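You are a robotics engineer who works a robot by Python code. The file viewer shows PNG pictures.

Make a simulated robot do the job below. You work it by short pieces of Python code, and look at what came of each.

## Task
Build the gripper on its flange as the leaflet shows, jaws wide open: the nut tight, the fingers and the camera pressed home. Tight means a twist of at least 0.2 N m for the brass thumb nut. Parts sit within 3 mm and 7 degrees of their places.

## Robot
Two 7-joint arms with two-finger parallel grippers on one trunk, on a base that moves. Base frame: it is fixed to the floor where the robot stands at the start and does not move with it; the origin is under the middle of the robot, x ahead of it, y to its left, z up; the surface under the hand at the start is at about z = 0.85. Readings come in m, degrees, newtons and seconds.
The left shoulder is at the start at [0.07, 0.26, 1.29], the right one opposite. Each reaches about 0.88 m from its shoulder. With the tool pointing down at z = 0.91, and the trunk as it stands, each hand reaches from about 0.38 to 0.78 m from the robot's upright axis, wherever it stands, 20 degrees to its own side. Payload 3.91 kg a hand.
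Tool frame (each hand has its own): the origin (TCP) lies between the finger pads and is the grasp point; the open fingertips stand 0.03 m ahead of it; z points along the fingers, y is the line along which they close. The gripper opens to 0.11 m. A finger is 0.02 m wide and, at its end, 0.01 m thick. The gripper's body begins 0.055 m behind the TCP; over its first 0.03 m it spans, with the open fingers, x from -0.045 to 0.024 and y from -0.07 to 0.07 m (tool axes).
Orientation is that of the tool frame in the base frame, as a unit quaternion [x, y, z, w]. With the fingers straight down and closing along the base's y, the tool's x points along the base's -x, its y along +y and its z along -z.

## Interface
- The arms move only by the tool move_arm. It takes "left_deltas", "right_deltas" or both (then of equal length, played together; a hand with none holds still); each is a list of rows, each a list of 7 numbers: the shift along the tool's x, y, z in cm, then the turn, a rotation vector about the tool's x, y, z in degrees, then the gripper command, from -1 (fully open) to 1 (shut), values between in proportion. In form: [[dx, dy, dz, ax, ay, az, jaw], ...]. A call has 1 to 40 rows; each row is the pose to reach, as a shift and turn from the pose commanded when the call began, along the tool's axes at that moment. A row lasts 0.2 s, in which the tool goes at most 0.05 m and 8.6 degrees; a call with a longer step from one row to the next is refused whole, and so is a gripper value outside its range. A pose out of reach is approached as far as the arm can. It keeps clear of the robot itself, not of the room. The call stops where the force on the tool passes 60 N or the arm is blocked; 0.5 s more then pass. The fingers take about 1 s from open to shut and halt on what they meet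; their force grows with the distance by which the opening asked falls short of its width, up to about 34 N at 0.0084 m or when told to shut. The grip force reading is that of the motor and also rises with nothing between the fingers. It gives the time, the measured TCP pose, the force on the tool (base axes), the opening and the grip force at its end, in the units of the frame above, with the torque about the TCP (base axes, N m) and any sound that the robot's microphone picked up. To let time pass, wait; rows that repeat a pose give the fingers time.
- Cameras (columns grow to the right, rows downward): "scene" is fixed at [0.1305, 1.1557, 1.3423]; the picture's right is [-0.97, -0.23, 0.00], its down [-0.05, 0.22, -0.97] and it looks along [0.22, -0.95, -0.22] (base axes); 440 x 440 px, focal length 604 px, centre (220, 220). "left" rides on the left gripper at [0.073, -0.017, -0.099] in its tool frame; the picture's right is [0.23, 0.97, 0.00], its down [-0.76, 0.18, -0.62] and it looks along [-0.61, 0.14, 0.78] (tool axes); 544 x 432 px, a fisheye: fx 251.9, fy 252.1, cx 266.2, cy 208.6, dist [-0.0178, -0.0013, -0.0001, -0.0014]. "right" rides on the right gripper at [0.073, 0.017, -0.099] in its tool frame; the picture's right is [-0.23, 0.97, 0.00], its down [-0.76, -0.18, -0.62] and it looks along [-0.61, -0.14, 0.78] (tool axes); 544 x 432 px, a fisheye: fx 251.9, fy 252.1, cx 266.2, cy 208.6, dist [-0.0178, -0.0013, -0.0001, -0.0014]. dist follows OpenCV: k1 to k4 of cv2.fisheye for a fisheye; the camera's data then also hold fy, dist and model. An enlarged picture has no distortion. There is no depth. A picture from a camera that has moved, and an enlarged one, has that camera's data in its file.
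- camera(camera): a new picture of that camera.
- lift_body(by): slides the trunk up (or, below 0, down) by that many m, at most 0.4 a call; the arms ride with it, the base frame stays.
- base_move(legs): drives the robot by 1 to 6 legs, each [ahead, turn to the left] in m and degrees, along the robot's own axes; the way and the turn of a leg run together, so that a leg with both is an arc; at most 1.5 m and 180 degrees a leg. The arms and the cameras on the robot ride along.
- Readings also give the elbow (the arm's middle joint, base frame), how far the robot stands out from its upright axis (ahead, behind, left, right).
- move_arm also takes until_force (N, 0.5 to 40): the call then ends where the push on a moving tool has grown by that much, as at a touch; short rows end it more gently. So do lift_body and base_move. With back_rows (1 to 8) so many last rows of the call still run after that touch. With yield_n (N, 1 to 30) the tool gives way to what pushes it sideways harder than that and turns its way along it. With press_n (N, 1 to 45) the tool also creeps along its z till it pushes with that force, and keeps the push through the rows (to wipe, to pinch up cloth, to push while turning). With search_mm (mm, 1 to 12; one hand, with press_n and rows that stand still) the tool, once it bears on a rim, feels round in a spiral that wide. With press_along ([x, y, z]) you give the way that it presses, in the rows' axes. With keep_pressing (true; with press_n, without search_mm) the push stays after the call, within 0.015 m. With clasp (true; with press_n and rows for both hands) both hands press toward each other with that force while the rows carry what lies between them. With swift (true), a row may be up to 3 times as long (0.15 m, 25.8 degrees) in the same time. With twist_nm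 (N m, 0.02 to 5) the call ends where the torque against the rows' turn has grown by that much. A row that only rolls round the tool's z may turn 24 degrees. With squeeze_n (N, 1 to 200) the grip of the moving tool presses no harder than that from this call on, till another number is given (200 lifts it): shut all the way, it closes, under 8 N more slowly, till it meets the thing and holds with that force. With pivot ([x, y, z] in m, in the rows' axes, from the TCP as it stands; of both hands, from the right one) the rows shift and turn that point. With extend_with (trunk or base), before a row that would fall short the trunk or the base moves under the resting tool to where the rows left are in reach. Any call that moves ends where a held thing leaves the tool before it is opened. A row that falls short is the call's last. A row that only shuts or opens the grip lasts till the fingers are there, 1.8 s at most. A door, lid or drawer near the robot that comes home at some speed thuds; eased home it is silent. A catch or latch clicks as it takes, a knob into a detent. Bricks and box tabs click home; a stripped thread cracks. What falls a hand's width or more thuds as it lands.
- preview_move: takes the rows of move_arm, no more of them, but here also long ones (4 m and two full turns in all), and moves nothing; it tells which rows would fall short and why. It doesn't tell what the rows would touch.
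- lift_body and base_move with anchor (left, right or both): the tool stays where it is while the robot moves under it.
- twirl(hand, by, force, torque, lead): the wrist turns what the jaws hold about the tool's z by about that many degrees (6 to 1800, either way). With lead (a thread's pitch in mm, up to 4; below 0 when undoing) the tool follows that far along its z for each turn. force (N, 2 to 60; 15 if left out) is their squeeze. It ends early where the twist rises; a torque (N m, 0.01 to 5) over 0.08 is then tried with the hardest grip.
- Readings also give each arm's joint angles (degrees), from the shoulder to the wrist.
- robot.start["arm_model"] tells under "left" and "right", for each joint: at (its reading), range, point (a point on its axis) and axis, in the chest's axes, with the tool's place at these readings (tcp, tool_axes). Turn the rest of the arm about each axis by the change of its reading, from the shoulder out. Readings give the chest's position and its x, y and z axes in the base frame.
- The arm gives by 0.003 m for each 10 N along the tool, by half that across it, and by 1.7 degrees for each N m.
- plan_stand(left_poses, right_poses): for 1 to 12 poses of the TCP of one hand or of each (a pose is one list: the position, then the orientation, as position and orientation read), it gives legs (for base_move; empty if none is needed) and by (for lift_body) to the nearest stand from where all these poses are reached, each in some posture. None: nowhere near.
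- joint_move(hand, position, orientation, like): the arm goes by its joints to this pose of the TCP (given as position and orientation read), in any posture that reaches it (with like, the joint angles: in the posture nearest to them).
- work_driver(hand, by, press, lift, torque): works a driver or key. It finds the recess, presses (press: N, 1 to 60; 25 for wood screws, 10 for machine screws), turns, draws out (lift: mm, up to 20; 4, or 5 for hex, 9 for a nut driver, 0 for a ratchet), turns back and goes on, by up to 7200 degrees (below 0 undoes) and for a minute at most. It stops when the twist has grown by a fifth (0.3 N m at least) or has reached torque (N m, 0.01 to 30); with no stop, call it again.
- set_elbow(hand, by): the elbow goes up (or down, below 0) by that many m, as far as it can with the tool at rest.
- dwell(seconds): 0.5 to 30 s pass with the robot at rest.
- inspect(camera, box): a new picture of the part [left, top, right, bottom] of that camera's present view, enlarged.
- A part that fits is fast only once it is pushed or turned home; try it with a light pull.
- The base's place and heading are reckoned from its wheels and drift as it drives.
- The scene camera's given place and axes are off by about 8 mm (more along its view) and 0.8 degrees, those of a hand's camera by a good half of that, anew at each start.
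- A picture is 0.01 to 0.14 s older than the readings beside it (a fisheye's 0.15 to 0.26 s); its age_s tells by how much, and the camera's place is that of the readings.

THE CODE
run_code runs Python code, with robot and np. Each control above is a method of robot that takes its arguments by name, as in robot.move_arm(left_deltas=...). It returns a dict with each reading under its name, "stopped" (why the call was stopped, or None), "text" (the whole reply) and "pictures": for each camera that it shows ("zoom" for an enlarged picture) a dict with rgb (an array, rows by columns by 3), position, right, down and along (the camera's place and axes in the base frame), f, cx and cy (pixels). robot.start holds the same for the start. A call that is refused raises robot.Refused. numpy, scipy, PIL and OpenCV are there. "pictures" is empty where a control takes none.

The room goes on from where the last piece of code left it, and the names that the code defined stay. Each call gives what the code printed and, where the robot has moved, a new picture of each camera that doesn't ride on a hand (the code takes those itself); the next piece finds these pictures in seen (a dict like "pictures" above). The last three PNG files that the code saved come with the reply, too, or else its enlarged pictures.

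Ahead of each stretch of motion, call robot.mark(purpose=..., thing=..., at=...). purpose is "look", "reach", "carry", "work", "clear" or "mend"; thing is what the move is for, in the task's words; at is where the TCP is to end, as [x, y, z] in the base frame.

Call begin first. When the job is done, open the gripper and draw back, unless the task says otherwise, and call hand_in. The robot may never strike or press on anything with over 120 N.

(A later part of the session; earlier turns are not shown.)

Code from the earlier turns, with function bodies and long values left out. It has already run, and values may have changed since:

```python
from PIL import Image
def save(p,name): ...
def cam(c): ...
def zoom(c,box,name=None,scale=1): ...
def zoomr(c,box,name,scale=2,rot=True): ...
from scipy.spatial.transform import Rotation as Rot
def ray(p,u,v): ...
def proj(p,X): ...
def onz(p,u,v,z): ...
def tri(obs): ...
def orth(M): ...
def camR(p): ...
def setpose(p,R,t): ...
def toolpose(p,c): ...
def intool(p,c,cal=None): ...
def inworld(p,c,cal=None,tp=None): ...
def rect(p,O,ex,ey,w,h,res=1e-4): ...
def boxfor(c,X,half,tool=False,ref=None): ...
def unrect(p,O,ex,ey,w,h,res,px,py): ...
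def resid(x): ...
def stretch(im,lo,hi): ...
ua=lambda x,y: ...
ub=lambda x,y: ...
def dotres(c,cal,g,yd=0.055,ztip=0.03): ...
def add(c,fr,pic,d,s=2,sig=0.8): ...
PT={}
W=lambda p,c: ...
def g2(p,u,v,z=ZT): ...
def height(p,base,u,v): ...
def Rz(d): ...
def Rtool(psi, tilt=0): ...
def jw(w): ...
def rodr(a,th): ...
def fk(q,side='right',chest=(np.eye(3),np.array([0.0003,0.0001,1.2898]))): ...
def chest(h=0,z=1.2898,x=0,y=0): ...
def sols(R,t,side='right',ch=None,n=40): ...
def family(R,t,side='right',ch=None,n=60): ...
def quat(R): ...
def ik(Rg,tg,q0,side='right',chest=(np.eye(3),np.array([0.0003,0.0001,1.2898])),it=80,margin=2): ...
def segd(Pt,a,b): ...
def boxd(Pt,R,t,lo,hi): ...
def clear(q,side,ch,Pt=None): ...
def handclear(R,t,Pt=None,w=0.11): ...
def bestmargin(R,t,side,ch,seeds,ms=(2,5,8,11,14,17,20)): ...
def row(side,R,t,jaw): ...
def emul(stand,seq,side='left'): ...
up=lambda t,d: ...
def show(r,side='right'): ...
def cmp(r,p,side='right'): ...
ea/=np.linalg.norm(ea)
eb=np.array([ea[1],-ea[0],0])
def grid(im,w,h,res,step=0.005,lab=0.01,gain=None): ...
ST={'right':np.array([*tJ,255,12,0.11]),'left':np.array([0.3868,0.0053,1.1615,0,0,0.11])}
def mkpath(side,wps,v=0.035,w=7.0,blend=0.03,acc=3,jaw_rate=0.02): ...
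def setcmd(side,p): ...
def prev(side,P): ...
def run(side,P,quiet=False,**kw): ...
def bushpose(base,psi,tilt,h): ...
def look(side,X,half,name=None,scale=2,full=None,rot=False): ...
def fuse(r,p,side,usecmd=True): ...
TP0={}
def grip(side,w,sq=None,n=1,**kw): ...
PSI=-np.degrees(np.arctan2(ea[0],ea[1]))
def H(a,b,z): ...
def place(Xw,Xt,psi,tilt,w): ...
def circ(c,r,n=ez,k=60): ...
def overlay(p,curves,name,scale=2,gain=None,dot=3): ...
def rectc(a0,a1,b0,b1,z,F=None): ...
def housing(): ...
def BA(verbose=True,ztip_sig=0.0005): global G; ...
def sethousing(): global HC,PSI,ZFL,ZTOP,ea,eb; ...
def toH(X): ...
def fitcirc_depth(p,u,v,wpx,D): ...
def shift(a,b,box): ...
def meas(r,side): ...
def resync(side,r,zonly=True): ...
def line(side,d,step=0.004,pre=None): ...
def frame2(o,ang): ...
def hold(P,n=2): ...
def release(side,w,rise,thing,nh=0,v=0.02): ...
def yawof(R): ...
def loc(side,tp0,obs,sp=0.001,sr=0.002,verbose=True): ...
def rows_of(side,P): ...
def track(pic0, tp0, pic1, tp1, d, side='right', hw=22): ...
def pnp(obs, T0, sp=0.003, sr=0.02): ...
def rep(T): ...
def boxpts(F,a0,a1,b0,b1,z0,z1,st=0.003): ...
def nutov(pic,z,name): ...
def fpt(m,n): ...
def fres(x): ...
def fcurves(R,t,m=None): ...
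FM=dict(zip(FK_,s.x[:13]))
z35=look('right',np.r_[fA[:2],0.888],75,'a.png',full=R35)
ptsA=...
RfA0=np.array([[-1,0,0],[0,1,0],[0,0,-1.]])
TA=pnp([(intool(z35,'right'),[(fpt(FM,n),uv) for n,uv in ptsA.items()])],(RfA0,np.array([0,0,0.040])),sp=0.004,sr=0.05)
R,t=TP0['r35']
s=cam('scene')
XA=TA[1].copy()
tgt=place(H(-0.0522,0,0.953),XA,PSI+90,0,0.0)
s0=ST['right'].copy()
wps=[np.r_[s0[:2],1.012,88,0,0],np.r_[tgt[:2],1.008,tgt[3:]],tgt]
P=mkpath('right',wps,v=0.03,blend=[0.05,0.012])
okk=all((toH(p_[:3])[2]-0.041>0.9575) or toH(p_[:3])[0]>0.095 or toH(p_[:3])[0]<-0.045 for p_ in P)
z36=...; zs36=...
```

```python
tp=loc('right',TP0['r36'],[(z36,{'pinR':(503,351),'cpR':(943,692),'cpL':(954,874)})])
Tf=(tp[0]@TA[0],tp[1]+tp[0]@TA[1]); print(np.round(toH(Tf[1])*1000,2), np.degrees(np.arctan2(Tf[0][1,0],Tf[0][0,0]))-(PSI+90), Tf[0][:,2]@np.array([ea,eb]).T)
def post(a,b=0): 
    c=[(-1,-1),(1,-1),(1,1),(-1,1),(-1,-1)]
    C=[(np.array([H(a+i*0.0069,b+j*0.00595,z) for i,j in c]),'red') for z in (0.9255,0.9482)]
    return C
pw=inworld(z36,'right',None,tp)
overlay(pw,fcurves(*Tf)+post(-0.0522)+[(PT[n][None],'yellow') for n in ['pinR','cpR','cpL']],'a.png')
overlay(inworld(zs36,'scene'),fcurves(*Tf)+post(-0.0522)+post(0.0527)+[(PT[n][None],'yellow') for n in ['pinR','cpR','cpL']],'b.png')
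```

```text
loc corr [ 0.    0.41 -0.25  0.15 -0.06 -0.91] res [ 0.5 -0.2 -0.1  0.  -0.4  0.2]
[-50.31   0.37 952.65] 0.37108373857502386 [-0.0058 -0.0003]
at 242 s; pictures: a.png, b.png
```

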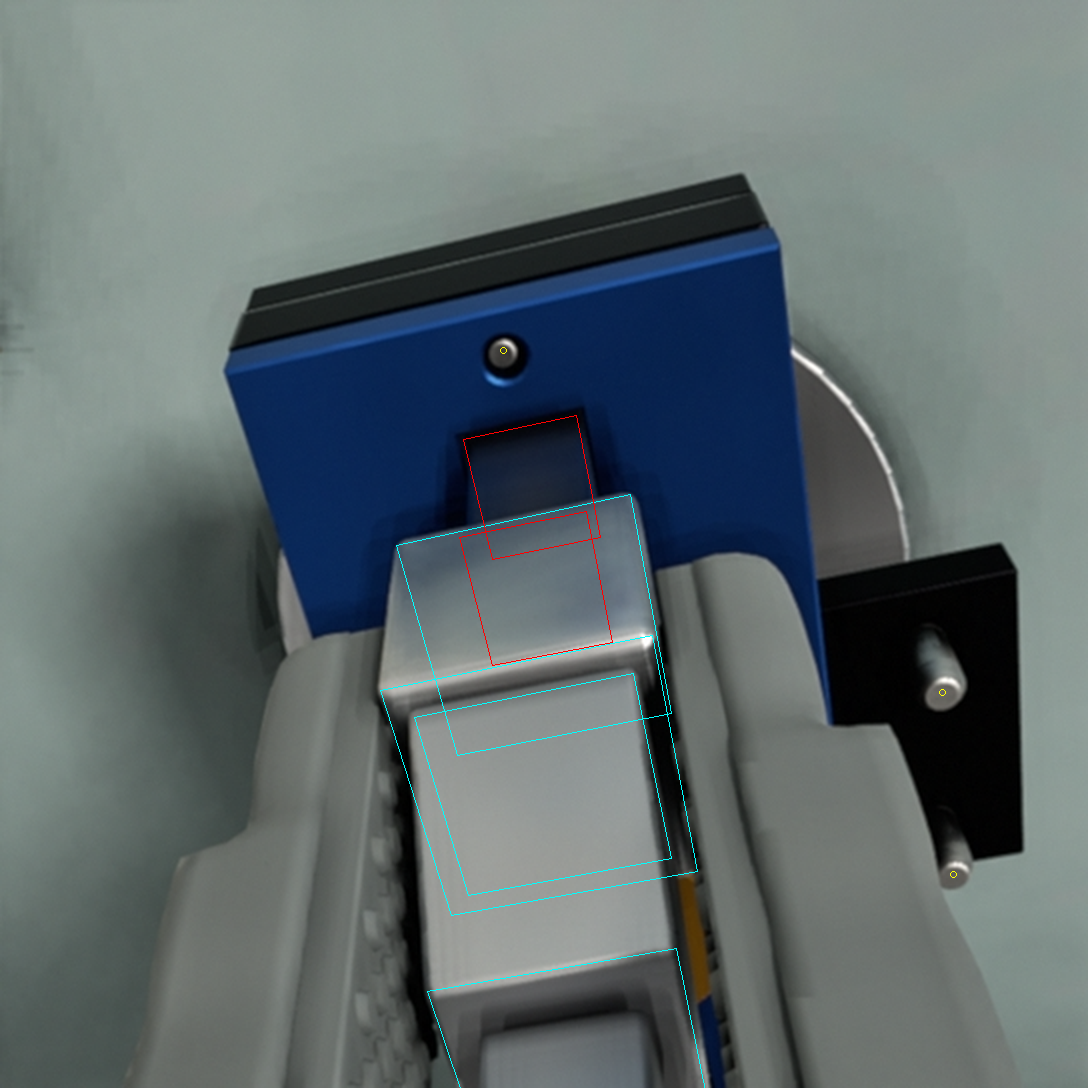

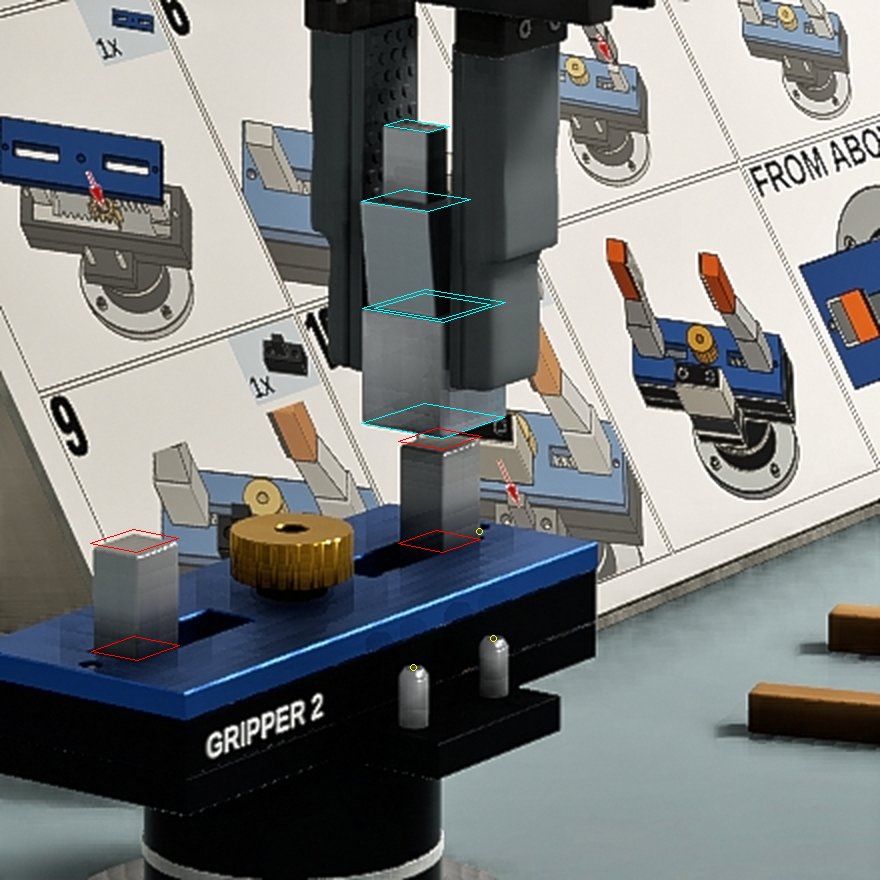

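```python
d=-0.00195*ea-0.0004*eb
zA0=ST['right'][2]; zfA0=Tf[1][2]
P=line('right',[0,0,-0.028],0.003,pre=[d[0],d[1],-0.001,-0.37])
r=run('right',P,until_force=6)
t=resync('right',r) if r['stopped'] else meas(r,'right')
print('foot z',t[2]-0.0412, r['text'])
R37=cam('right'); z37=look('right',H(-0.0522,0,0.94),75,'a.png',full=R37)
zs37=look('scene',H(-0.0522,0,0.948),37,'b.png')
```

```text
STOPPED stopped in row 11 (right hand): the force on the tool changed by as much as was asked; the commanded pose now lies on the row's line, as far along as the tool got
stopped: stopped in row 11 (right hand): the force on the tool changed by as much as was asked; the commanded pose now lies on the row's line, as far along as the tool got | clock 245.0
  position [0.4424, -0.314, 0.9677];  orientation [-0.541, 0.841, -0.001, 0.002];  contact_force [-0.5, 0.6, 2.8];  ft_torque [-0.05, -0.06, -0.01];  gripper_width 0.021;  finger_force 33.8;  joint angles [94.9, 45.7, -117.1, 116.5, -67.0, -7.4, 93.1];
  chest [-0.0001, -0.0004, 1.3184]
  extra {"right joints allow a turn about the tool's z of": [80.0, -270.0], 'heard': 'snap', 'stopped in row 11 (right hand)': "the force on the tool changed by as much as was asked; the commanded pose now lies on the row's line, as far along as the tool got"}
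foot z 0.9273106994142369 clock: 245.0
left_position: [0.3873, 0.0063, 1.1618]
left_orientation: [0.0, 1.0, 0.001, -0.001]
left_contact_force: [-0.5, 0.7, -0.5]
left_ft_torque: [0.02, -0.05, 0.01]
left_gripper_width: 0.1098
left_finger_force: 0.0
left_joint angles: [109.2, 1.7, -88.9, 115.4, -83.0, 18.0, -155.1]
left_elbow: [0.4276, 0.2396, 1.4438]
right_position: [0.4424, -0.314, 0.9677]
right_orientation: [-0.541, 0.841, -0.001, 0.002]
right_contact_force: [-0.5, 0.6, 2.8]
right_ft_torque: [-0.05, -0.06, -0.01]
right_gripper_width: 0.021
right_finger_force: 33.8
right_joint angles: [94.9, 45.7, -117.1, 116.5, -67.0, -7.4, 93.1]
right_elbow: [0.3539, -0.5127, 1.3268]
right joints allow a turn about the tool's z of: [80.0, -270.0]
trunk travel left (down, up): [-0.828, 0.112]
robot x, y, heading: [-0.0038, -0.0022, -0.3]
stands out: [0.507, 0.284, 0.323, 0.589]
chest position: [-0.0001, -0.0004, 1.3184]
chest axes: [[1.0, 0.0, 0.0002], [0.0, 1.0, 0.0], [-0.0002, 0.0, 1.0]]
heard: snap
stopped in row 11 (right hand): the force on the tool changed by as much as was asked; the commanded pose now lies on the row's line, as far along as the tool got
at 245 s; pictures: scene, a.png, b.png
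```

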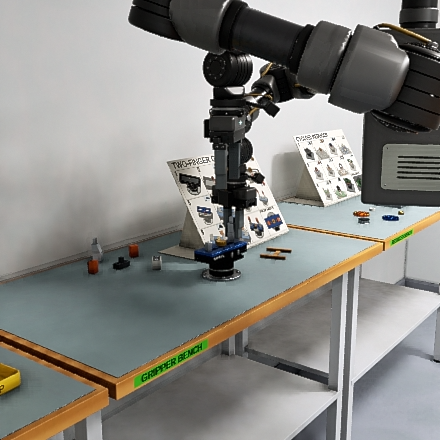

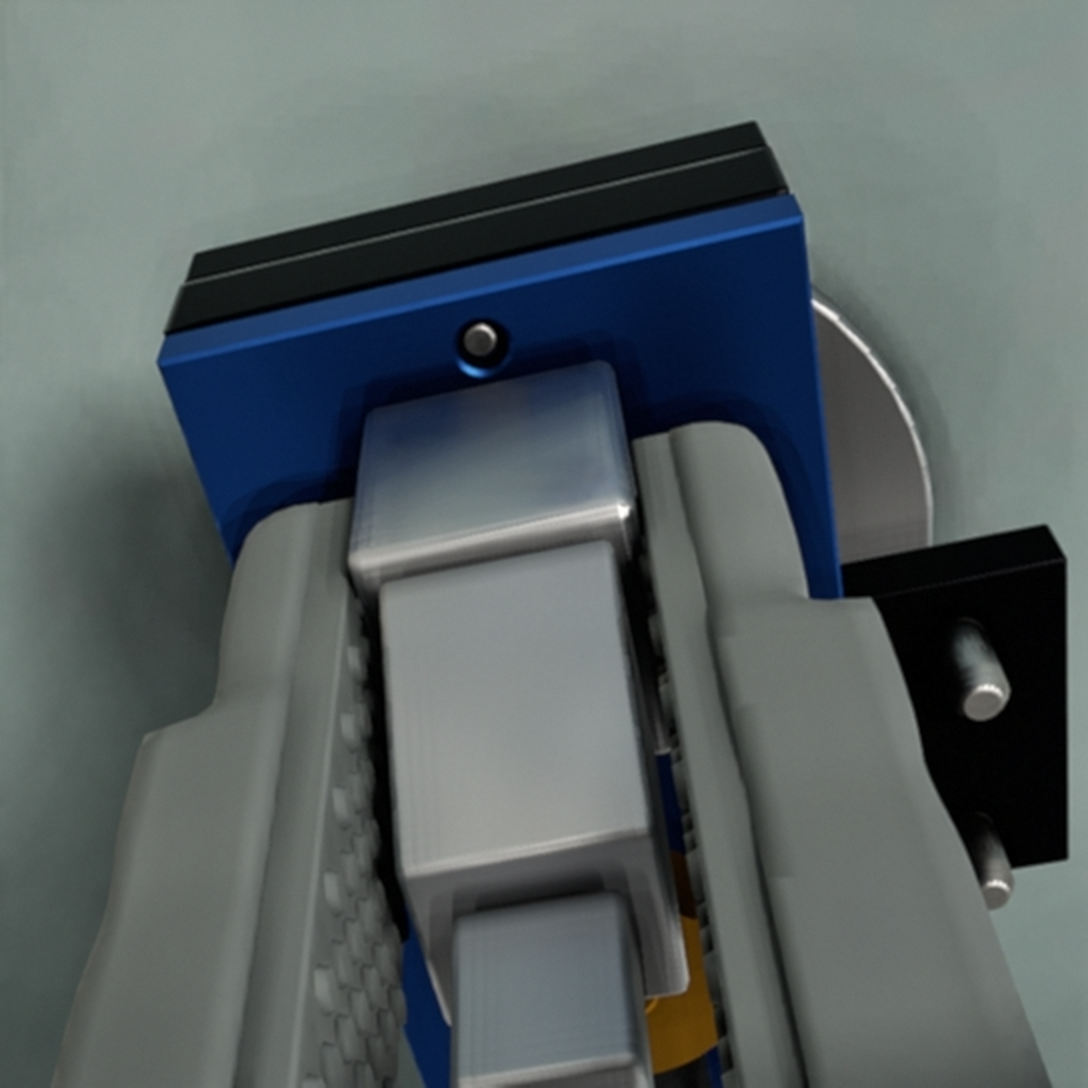

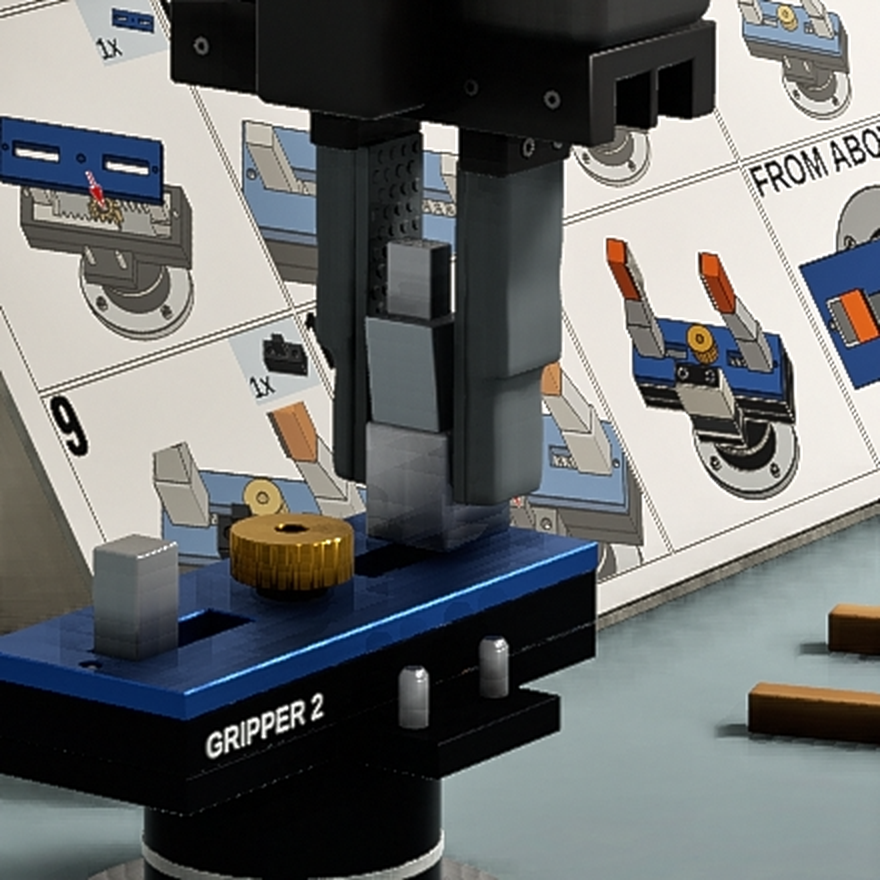

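```python
TP0['r37']=fuse(r,R37,'right',False)
tp=loc('right',TP0['r37'],[(z37,{'pinR':(480,339),'cpR':(984,703),'cpL':(994,893)})])
Tf=(tp[0]@TA[0],tp[1]+tp[0]@TA[1]); print(np.round(toH(Tf[1])*1000,2), np.degrees(np.arctan2(Tf[0][1,0],Tf[0][0,0]))-(PSI+90), Tf[0][:,2]@np.array([ea,eb]).T)
pw=inworld(z37,'right',None,tp)
overlay(pw,fcurves(*Tf)+post(-0.0522)+[(PT[n][None],'yellow') for n in ['pinR','cpR','cpL']],'a.png')
zq=look('scene',H(-0.0522,0,0.94),20)
overlay(inworld(zq,'scene'),fcurves(*Tf)+[(PT[n][None],'yellow') for n in ['pinR','cpR','cpL']],'b.png')
print(ST['right'],meas(r,'right'))
```

```text
loc corr [-0.22  0.23 -0.22  0.43 -0.14 -1.49] res [ 0.6 -0.3 -0.1 -0.7 -0.7  1.1]
[-52.15   0.38 927.45] -0.14045984234645914 [-0.0047 -0.0025]
[ 0.441  -0.3166  0.9688 65.303   0.      0.    ] [ 0.4425 -0.3152  0.9685]
at 245 s; pictures: a.png, b.png
```

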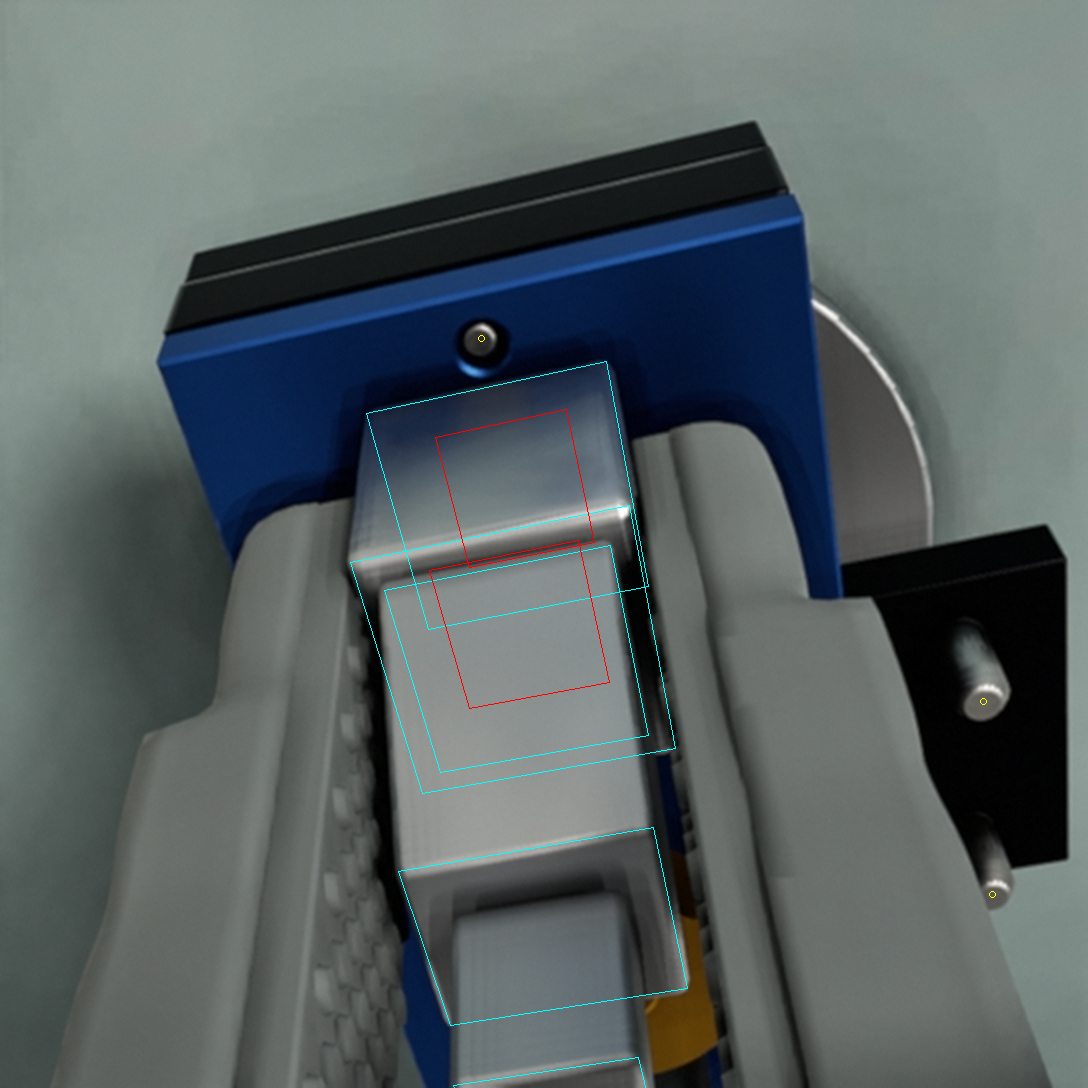

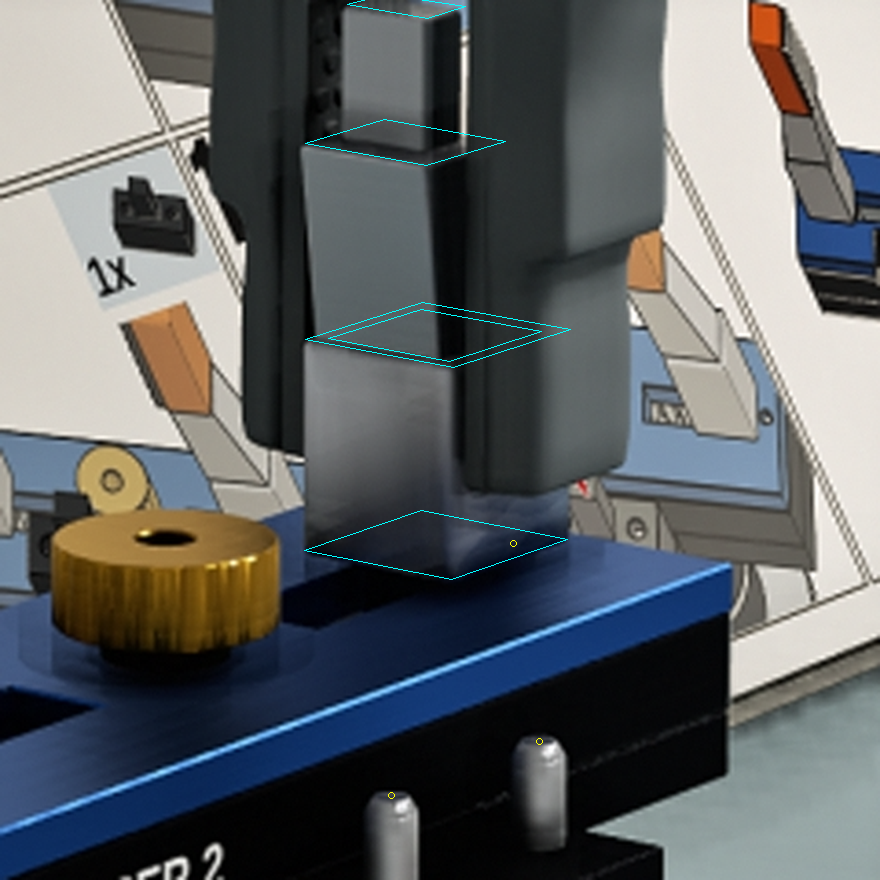

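```python
robot.mark(purpose='work',thing='finger',at=[float(x) for x in ST['right'][:3]])
z_n=ST['right'][2]
print(robot.preview_move(right_deltas=[[0,0,0,0,0,0,1]])['text'])
# the commanded pose after a stop: about where the tool is
P=hold(line('right',[0,0,-0.0045],0.0015),2)
r=run('right',P); print('press',meas(r,'right'),r['right_contact_force'],r.get('right_mean force'),r.get('heard'))
zq1=look('scene',H(-0.0522,0,0.94),20,'a.png')
f=r['right_mean force'][2]
up=f*0.0003+0.0012
P=hold(line('right',[0,0,up],0.002),2)
r=run('right',P); print('pull',meas(r,'right'),r['right_contact_force'],r.get('right_mean force'),r.get('heard'))
zq2=look('scene',H(-0.0522,0,0.94),20,'b.png')
```

```text
every row is in reach
stopped: None | clock 246.1
  position [0.4423, -0.3139, 0.9676];  orientation [-0.54, 0.841, -0.001, 0.003];  contact_force [-1.1, -1.3, 13.6];  ft_torque [-0.07, 0.02, 0.01];  gripper_width 0.021;  finger_force 33.5;  joint angles [94.7, 45.6, -117.1, 116.3, -67.0, -7.5, 93.0];
  chest [-0.0009, 0.0001, 1.319]
  extra {'left_mean force': [-0.03, 0.35, 0.39], 'right_mean force': [-0.32, -1.62, 13.16], "right joints allow a turn about the tool's z of": [80.0, -270.0]}
press [ 0.4423 -0.3151  0.9683] [-1.1, -1.3, 13.6] [-0.32, -1.62, 13.16] None
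stopped: None | clock 247.2
  position [0.4421, -0.3142, 0.9677];  orientation [-0.541, 0.841, -0.001, 0.002];  contact_force [-0.1, 0.4, 0.4];  ft_torque [0.0, 0.0, -0.02];  gripper_width 0.021;  finger_force 34.0;  joint angles [94.8, 45.8, -117.0, 116.7, -67.1, -7.5, 93.1];
  chest [0.0001, 0.0, 1.3175]
  extra {'left_mean force': [-0.05, -0.7, -0.55], 'right_mean force': [0.56, 0.41, 1.19], "right joints allow a turn about the tool's z of": [80.0, -270.0]}
pull [ 0.4418 -0.315   0.9676] [-0.1, 0.4, 0.4] [0.56, 0.41, 1.19] None
at 247 s; pictures: scene, a.png, b.png
```

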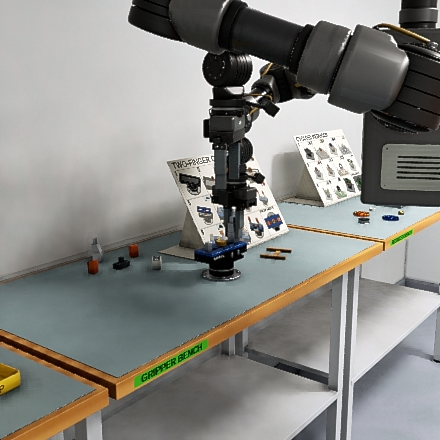

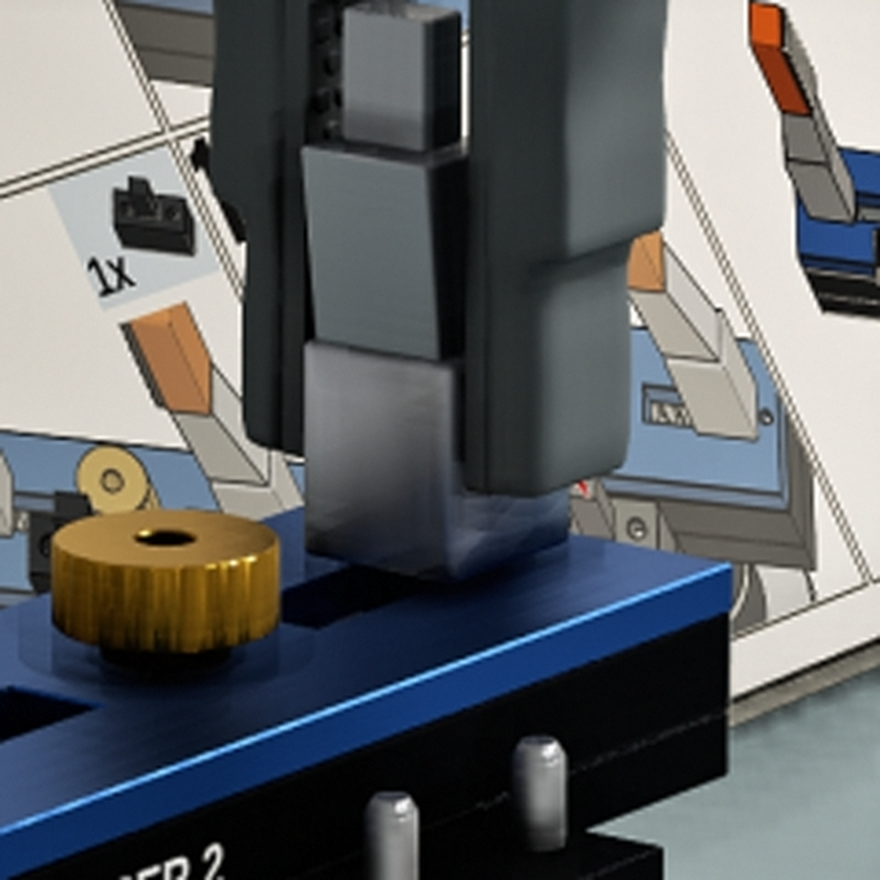

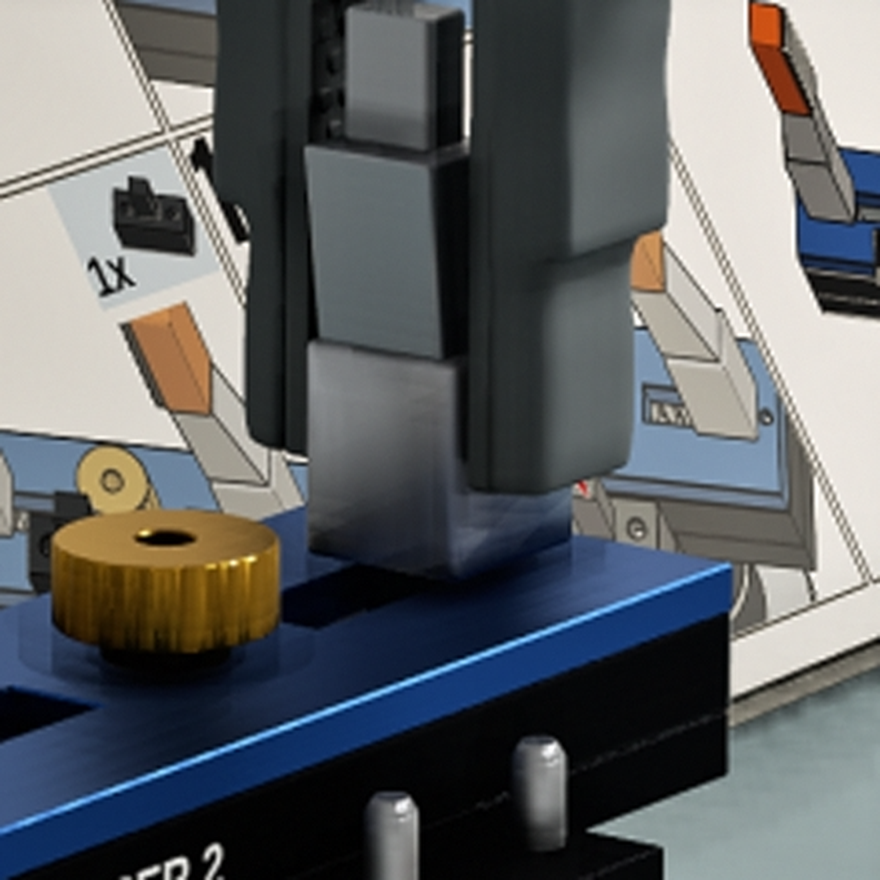

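```python
P=hold(line('right',[0,0,0.0022],0.0022),2)
r=run('right',P); print('pull',meas(r,'right'),r['right_contact_force'],r.get('right_mean force'),r.get('heard'))
zq2=look('scene',H(-0.0522,0,0.94),20,'b.png')
```

```text
stopped: None | clock 247.9
  position [0.4421, -0.3155, 0.9695];  orientation [-0.54, 0.841, 0.0, 0.002];  contact_force [-0.3, -0.5, -2.2];  ft_torque [-0.03, 0.04, 0.0];  gripper_width 0.021;  finger_force 34.0;  joint angles [94.9, 45.8, -116.9, 116.6, -67.3, -7.2, 93.1];
  chest [0.0002, -0.0002, 1.3176]
  extra {'left_mean force': [0.27, -0.03, -0.16], 'right_mean force': [0.09, 0.62, -2.89], "right joints allow a turn about the tool's z of": [80.0, -270.0]}
pull [ 0.442  -0.3158  0.9689] [-0.3, -0.5, -2.2] [0.09, 0.62, -2.89] None
at 248 s; pictures: scene, b.png
```

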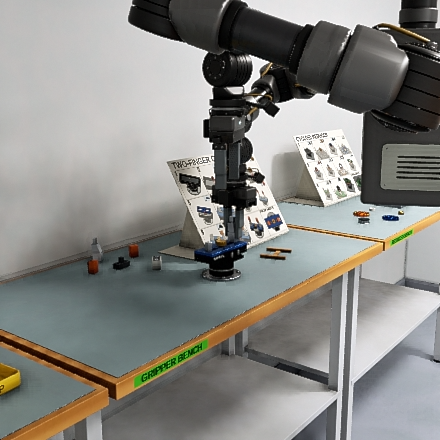

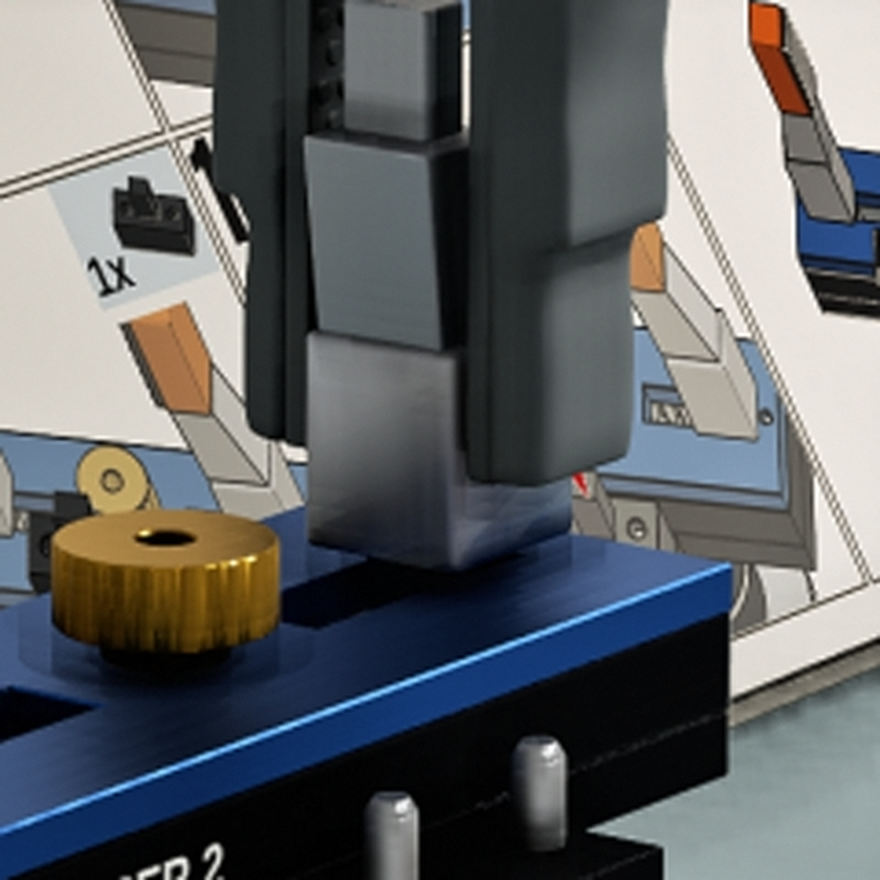

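```python
R38=cam('right'); TP0['r38']=fuse(r,R38,'right',False)
z38a=look('right',[0.76,-0.29,0.865],50,'a.png',full=R38)
z38b=look('right',[0.645,-0.295,0.865],36,'b.png',full=R38)
zs38=look('scene',[0.76,-0.29,0.875],37,'c.png')
print({k:robot.start[k] for k in ['right_position','right_orientation','right_joint angles','right_elbow']})
s0=ST['right'].copy()
wps=[np.r_[s0[:2],1.07,s0[3],0,0.06],[0.34,-0.30,1.15,s0[3],0,0.11]]
old=ST['right'].copy(); ST['right'][5]=0.045
P=mkpath('right',wps,blend=0.035); ST['right']=old
print(prev('right',P)); print(np.round(P,3))
```

```text
{'right_position': [0.3596, -0.5215, 1.1617], 'right_orientation': [0.0, 1.0, 0.0, 0.0], 'right_joint angles': [-8.1, 130.2, -5.4, 120.4, -55.5, 26.4, 129.7], 'right_elbow': [0.1352, -0.5504, 1.5253]}
right hand would fall short: row 8, 9 (row 8: joint 3, 4 at its end (1 is at the shoulder); short by 0.005 m and 0.0 degrees; the last pose is in reach with the trunk moved by -0.1 m; with extend_with the robot looks for a place from which the rows are in reach)
[[ 0.441 -0.317  0.983 65.303  0.     0.047]
 [ 0.441 -0.317  1.005 65.303  0.     0.05 ]
 [ 0.441 -0.317  1.038 65.303  0.     0.055]
 [ 0.432 -0.315  1.07  65.303  0.     0.063]
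 [ 0.41  -0.312  1.094 65.303  0.     0.075]
 [ 0.384 -0.307  1.115 65.303  0.     0.088]
 [ 0.362 -0.304  1.132 65.303  0.     0.099]
 [ 0.347 -0.301  1.144 65.303  0.     0.106]
 [ 0.34  -0.3    1.15  65.303  0.     0.11 ]]
at 248 s; pictures: scene, a.png, b.png, c.png
```

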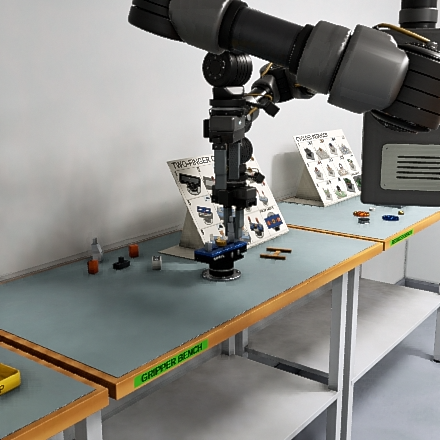

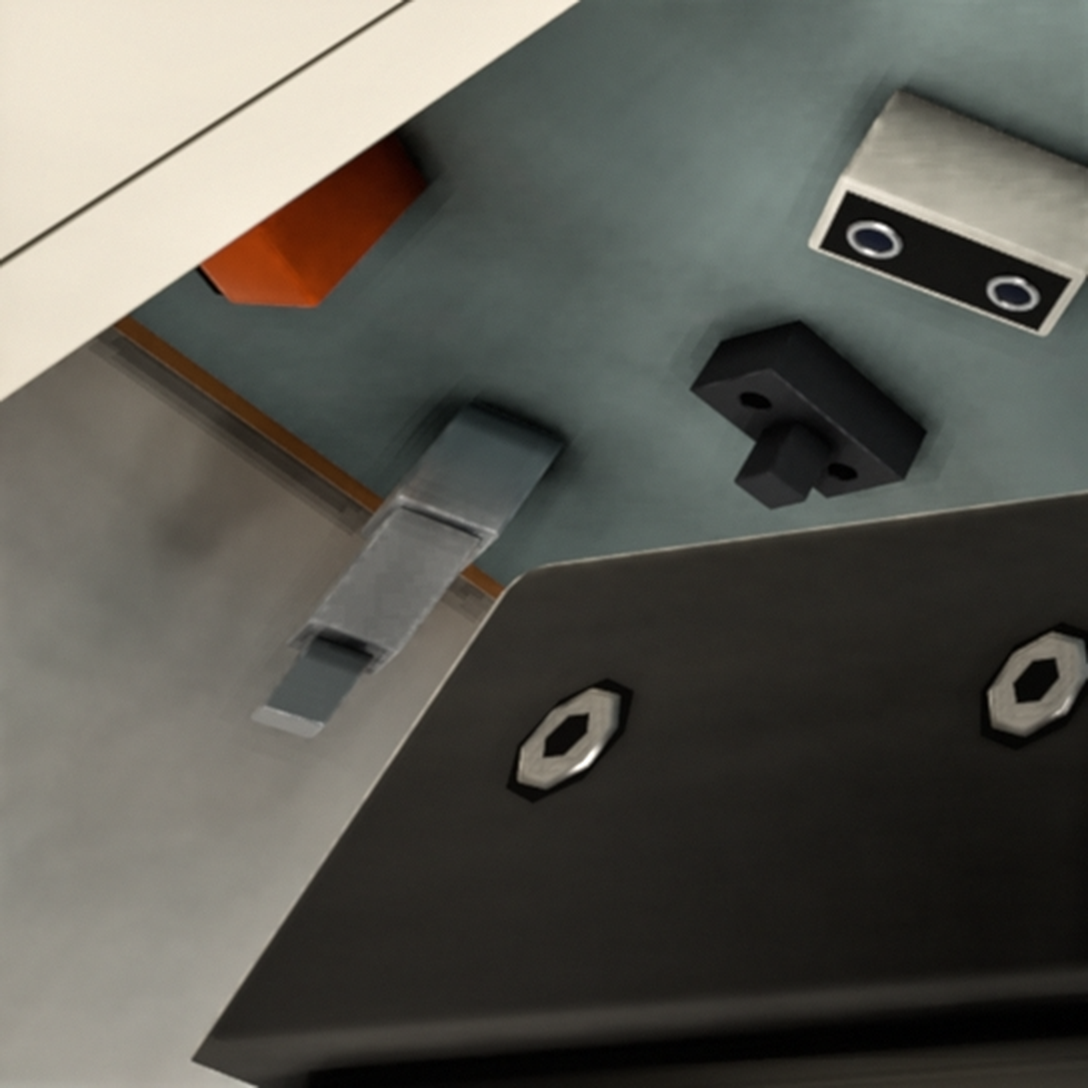

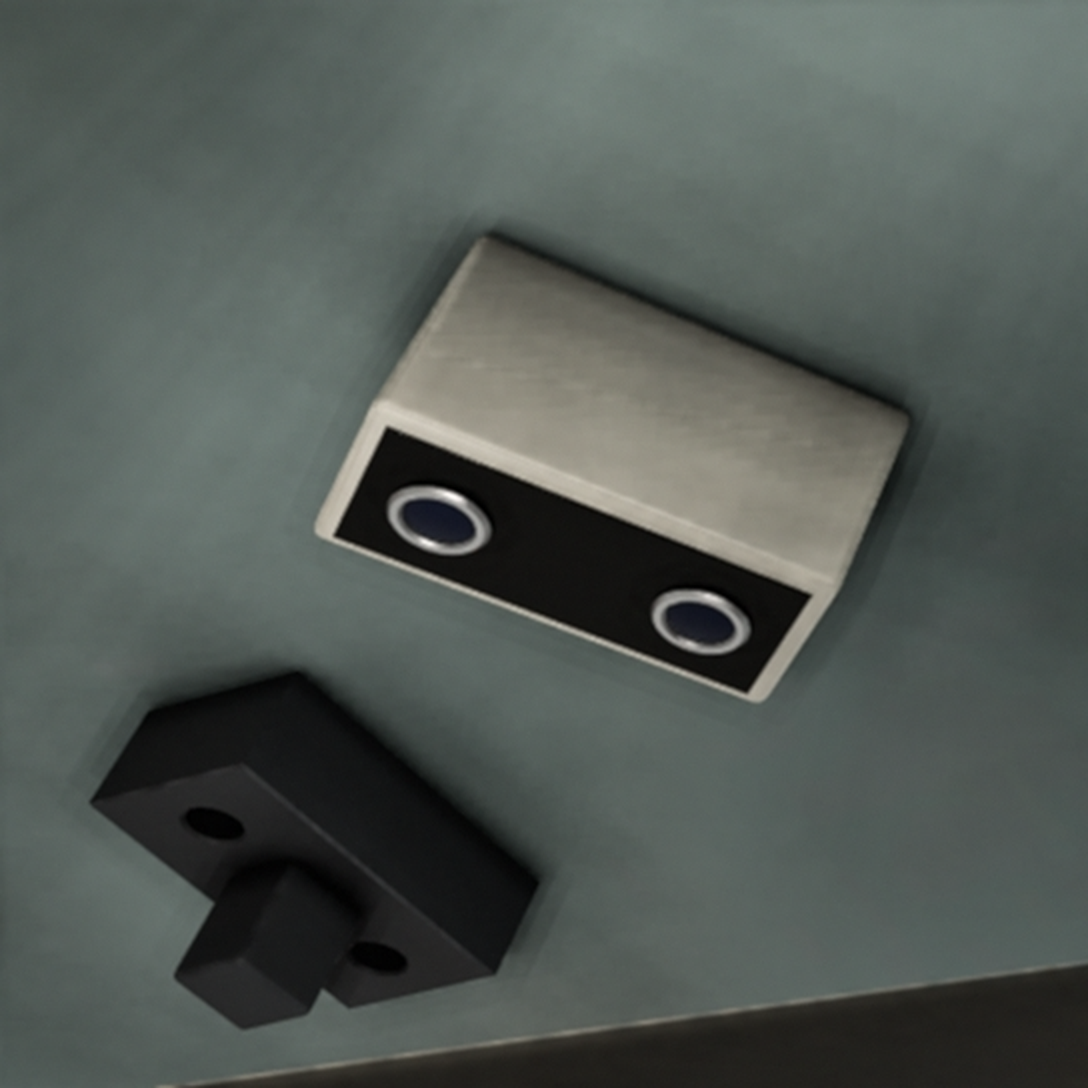

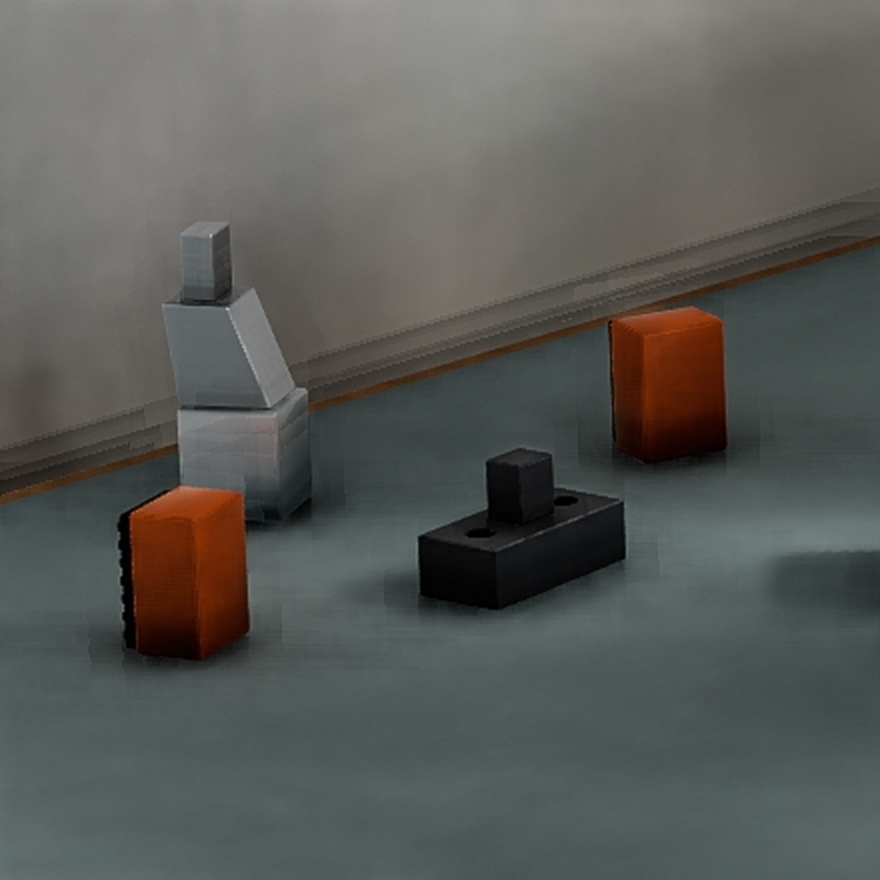

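```python
s0=ST['right'].copy()
def sweepclear(p):
    m=9
    for th in np.linspace(0,-66,12):
        c=np.array([0.06,0,0]); R=Rz(th)@Rtool(p[3]); t=Rz(th)@np.array(p[:3])+c
        m=min(m,handclear(R,t))
    return m
for pk in ([0.38,-0.34,1.13],[0.37,-0.36,1.12],[0.39,-0.32,1.12],[0.36,-0.38,1.13],[0.40,-0.32,1.14]):
    wps=[np.r_[s0[:2],1.07,s0[3],0,0.06],pk+[s0[3],0,0.11]]
    old=ST['right'].copy(); ST['right'][5]=0.045
    P=mkpath('right',wps,blend=0.035); ST['right']=old
    print(pk,prev('right',P),round(sweepclear(wps[-1]),3))
```

```text
[0.38, -0.34, 1.13] every row is in reach 0.123
[0.37, -0.36, 1.12] every row is in reach 0.119
[0.39, -0.32, 1.12] every row is in reach 0.117
[0.36, -0.38, 1.13] every row is in reach 0.126
[0.4, -0.32, 1.14] every row is in reach 0.12
at 248 s; pictures: scene
```

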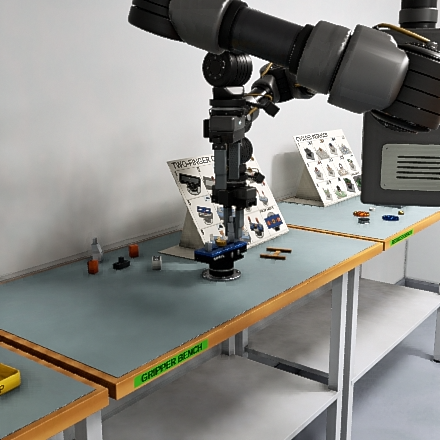

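```python
r=run('right',hold(line('right',[0,0,-0.0038],0.0019),1)); print(r.get('heard'))
s0=ST['right'].copy(); s0[2]+=0.001; s0[5]=0.045
wps=[np.r_[s0[:2],1.075,s0[3],0,0.06],[0.38,-0.34,1.13,s0[3],0,0.11]]
old=ST['right'].copy(); ST['right']=s0.copy()
P=mkpath('right',wps,blend=0.035,v=0.03); ST['right']=old
s00=old.copy(); s00[5]=0.045
robot.mark(purpose='clear',thing='finger',at=[0.38,-0.34,1.13])
r=run('right',hold(np.vstack([s00,P]),1)); print(r['text'])
R39=cam('right'); TP0['r39']=fuse(r,R39,'right',False)
zs39=look('scene',H(-0.02,0,0.955),30,'b.png')
Image.fromarray(R39['rgb']).resize((1088,864),Image.LANCZOS).save('c.png')
```

```text
stopped: None | clock 248.6
  position [0.441, -0.3164, 0.9681];  orientation [-0.54, 0.841, -0.001, 0.003];  contact_force [-0.5, -0.5, 3.1];  ft_torque [-0.07, 0.02, 0.01];  gripper_width 0.021;  finger_force 34.2;  joint angles [94.7, 45.8, -116.9, 116.4, -67.2, -7.5, 93.0];
  chest [0.0003, 0.0006, 1.3189]
  extra {"right joints allow a turn about the tool's z of": [80.0, -270.0]}
None
stopped: None | clock 252.1
  position [0.3805, -0.3405, 1.1271];  orientation [-0.54, 0.842, 0.001, 0.001];  contact_force [-0.3, -0.8, -0.5];  ft_torque [0.0, 0.02, -0.01];  gripper_width 0.1098;  finger_force 0.0;  joint angles [124.5, 54.1, -119.3, 137.0, -75.2, 12.8, 104.2];
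  chest [0.0003, -0.0006, 1.3171]
  extra {"right joints allow a turn about the tool's z of": [60.0, -270.0]}
clock: 252.1
left_position: [0.3878, 0.004, 1.1622]
left_orientation: [0.0, 1.0, 0.001, -0.001]
left_contact_force: [-0.6, 0.4, -0.1]
left_ft_torque: [-0.01, 0.01, 0.0]
left_gripper_width: 0.1098
left_finger_force: 0.1
left_joint angles: [109.3, 1.7, -88.9, 115.3, -83.0, 18.1, -155.1]
left_elbow: [0.4283, 0.242, 1.4427]
right_position: [0.3805, -0.3405, 1.1271]
right_orientation: [-0.54, 0.842, 0.001, 0.001]
right_contact_force: [-0.3, -0.8, -0.5]
right_ft_torque: [0.0, 0.02, -0.01]
right_gripper_width: 0.1098
right_finger_force: 0.0
right_joint angles: [124.5, 54.1, -119.3, 137.0, -75.2, 12.8, 104.2]
right_elbow: [0.2816, -0.5474, 1.4425]
right joints allow a turn about the tool's z of: [60.0, -270.0]
trunk travel left (down, up): [-0.828, 0.112]
robot x, y, heading: [-0.0038, -0.0022, -0.3]
stands out: [0.505, 0.284, 0.323, 0.627]
chest position: [0.0003, -0.0006, 1.3171]
chest axes: [[1.0, 0.0, -0.0004], [0.0, 1.0, 0.0003], [0.0004, -0.0003, 1.0]]
at 252 s; pictures: scene, b.png, c.png
```

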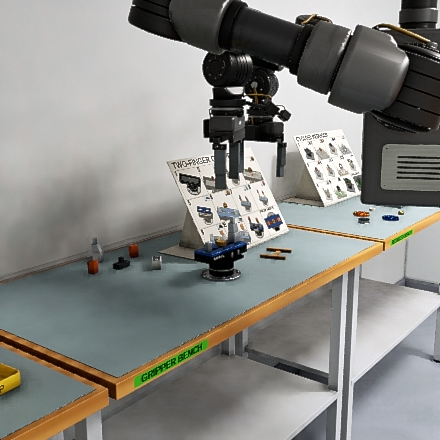

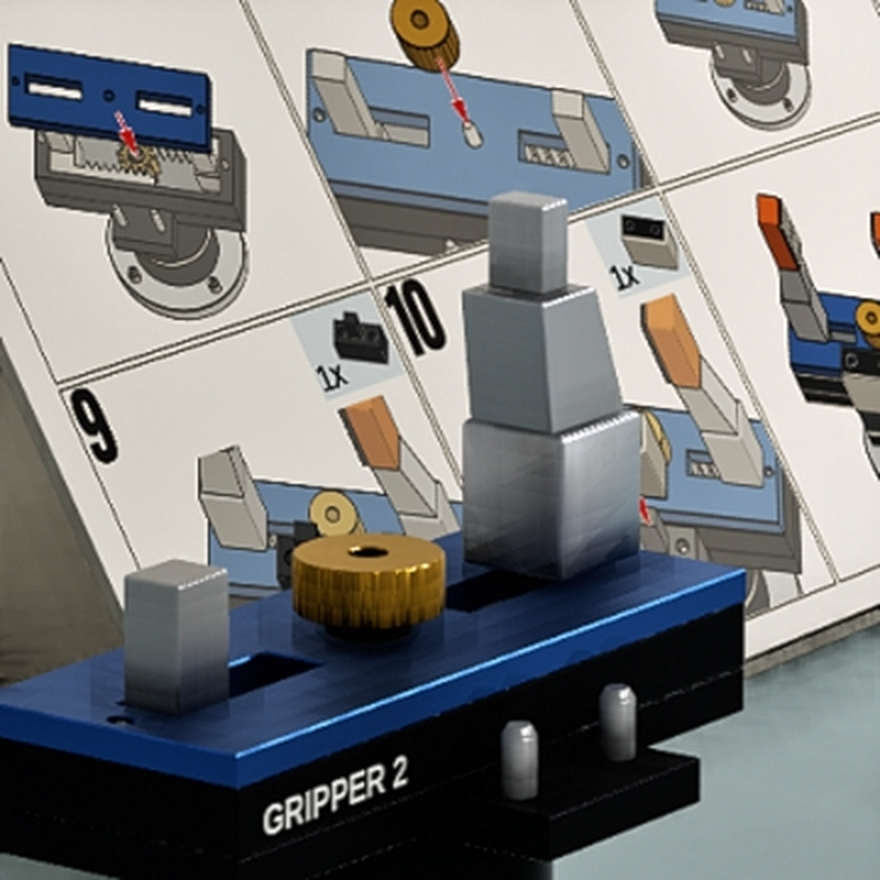

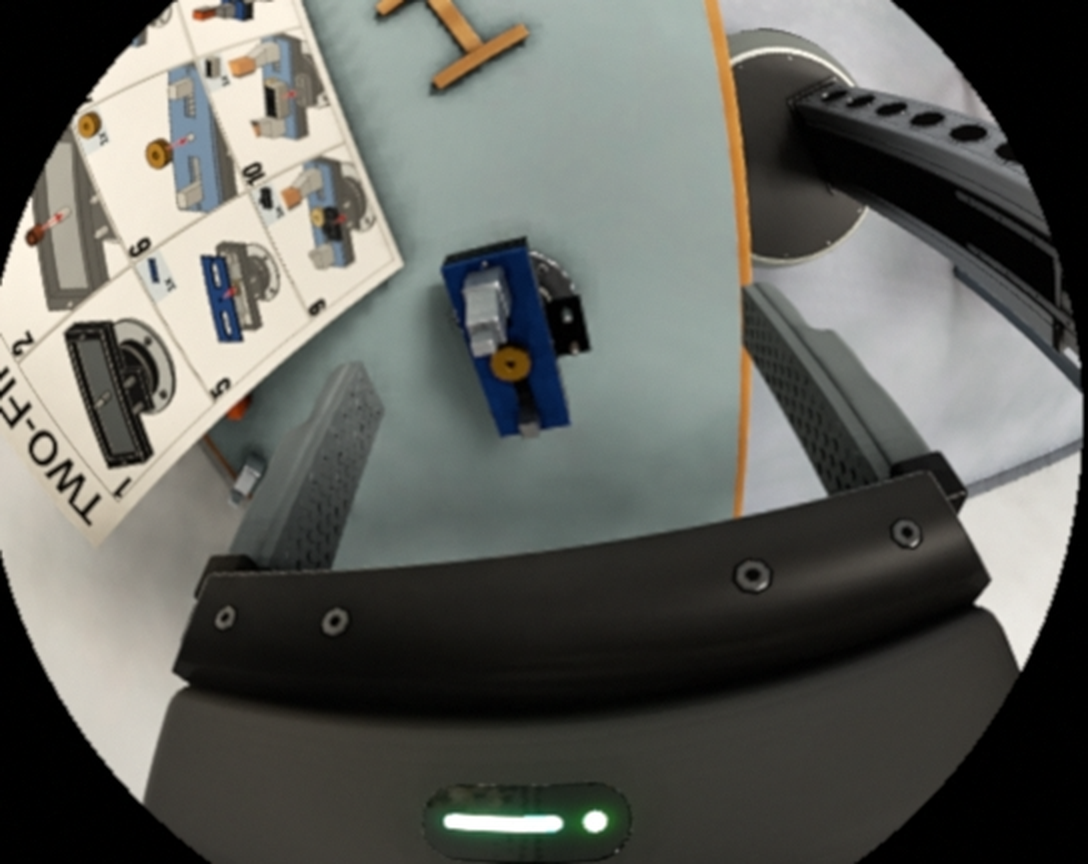

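```python
def zsave(c,box,name,rot=0,sc=2):
    z=robot.inspect(camera=c,box=box)['pictures']['zoom']; im=Image.fromarray(z['rgb']); im=im.resize((im.width*sc,im.height*sc),Image.LANCZOS)
    if rot: im=im.rotate(rot,Image.BICUBIC,expand=False)
    im.save(name); return z
zsave('right',[110,60,200,150],'a.png',-100)
zsave('right',[85,0,175,90],'b.png',-100)
zsave('scene',[240,180,295,235],'c.png');
```

```text
at 252 s; pictures: a.png, b.png, c.png
```

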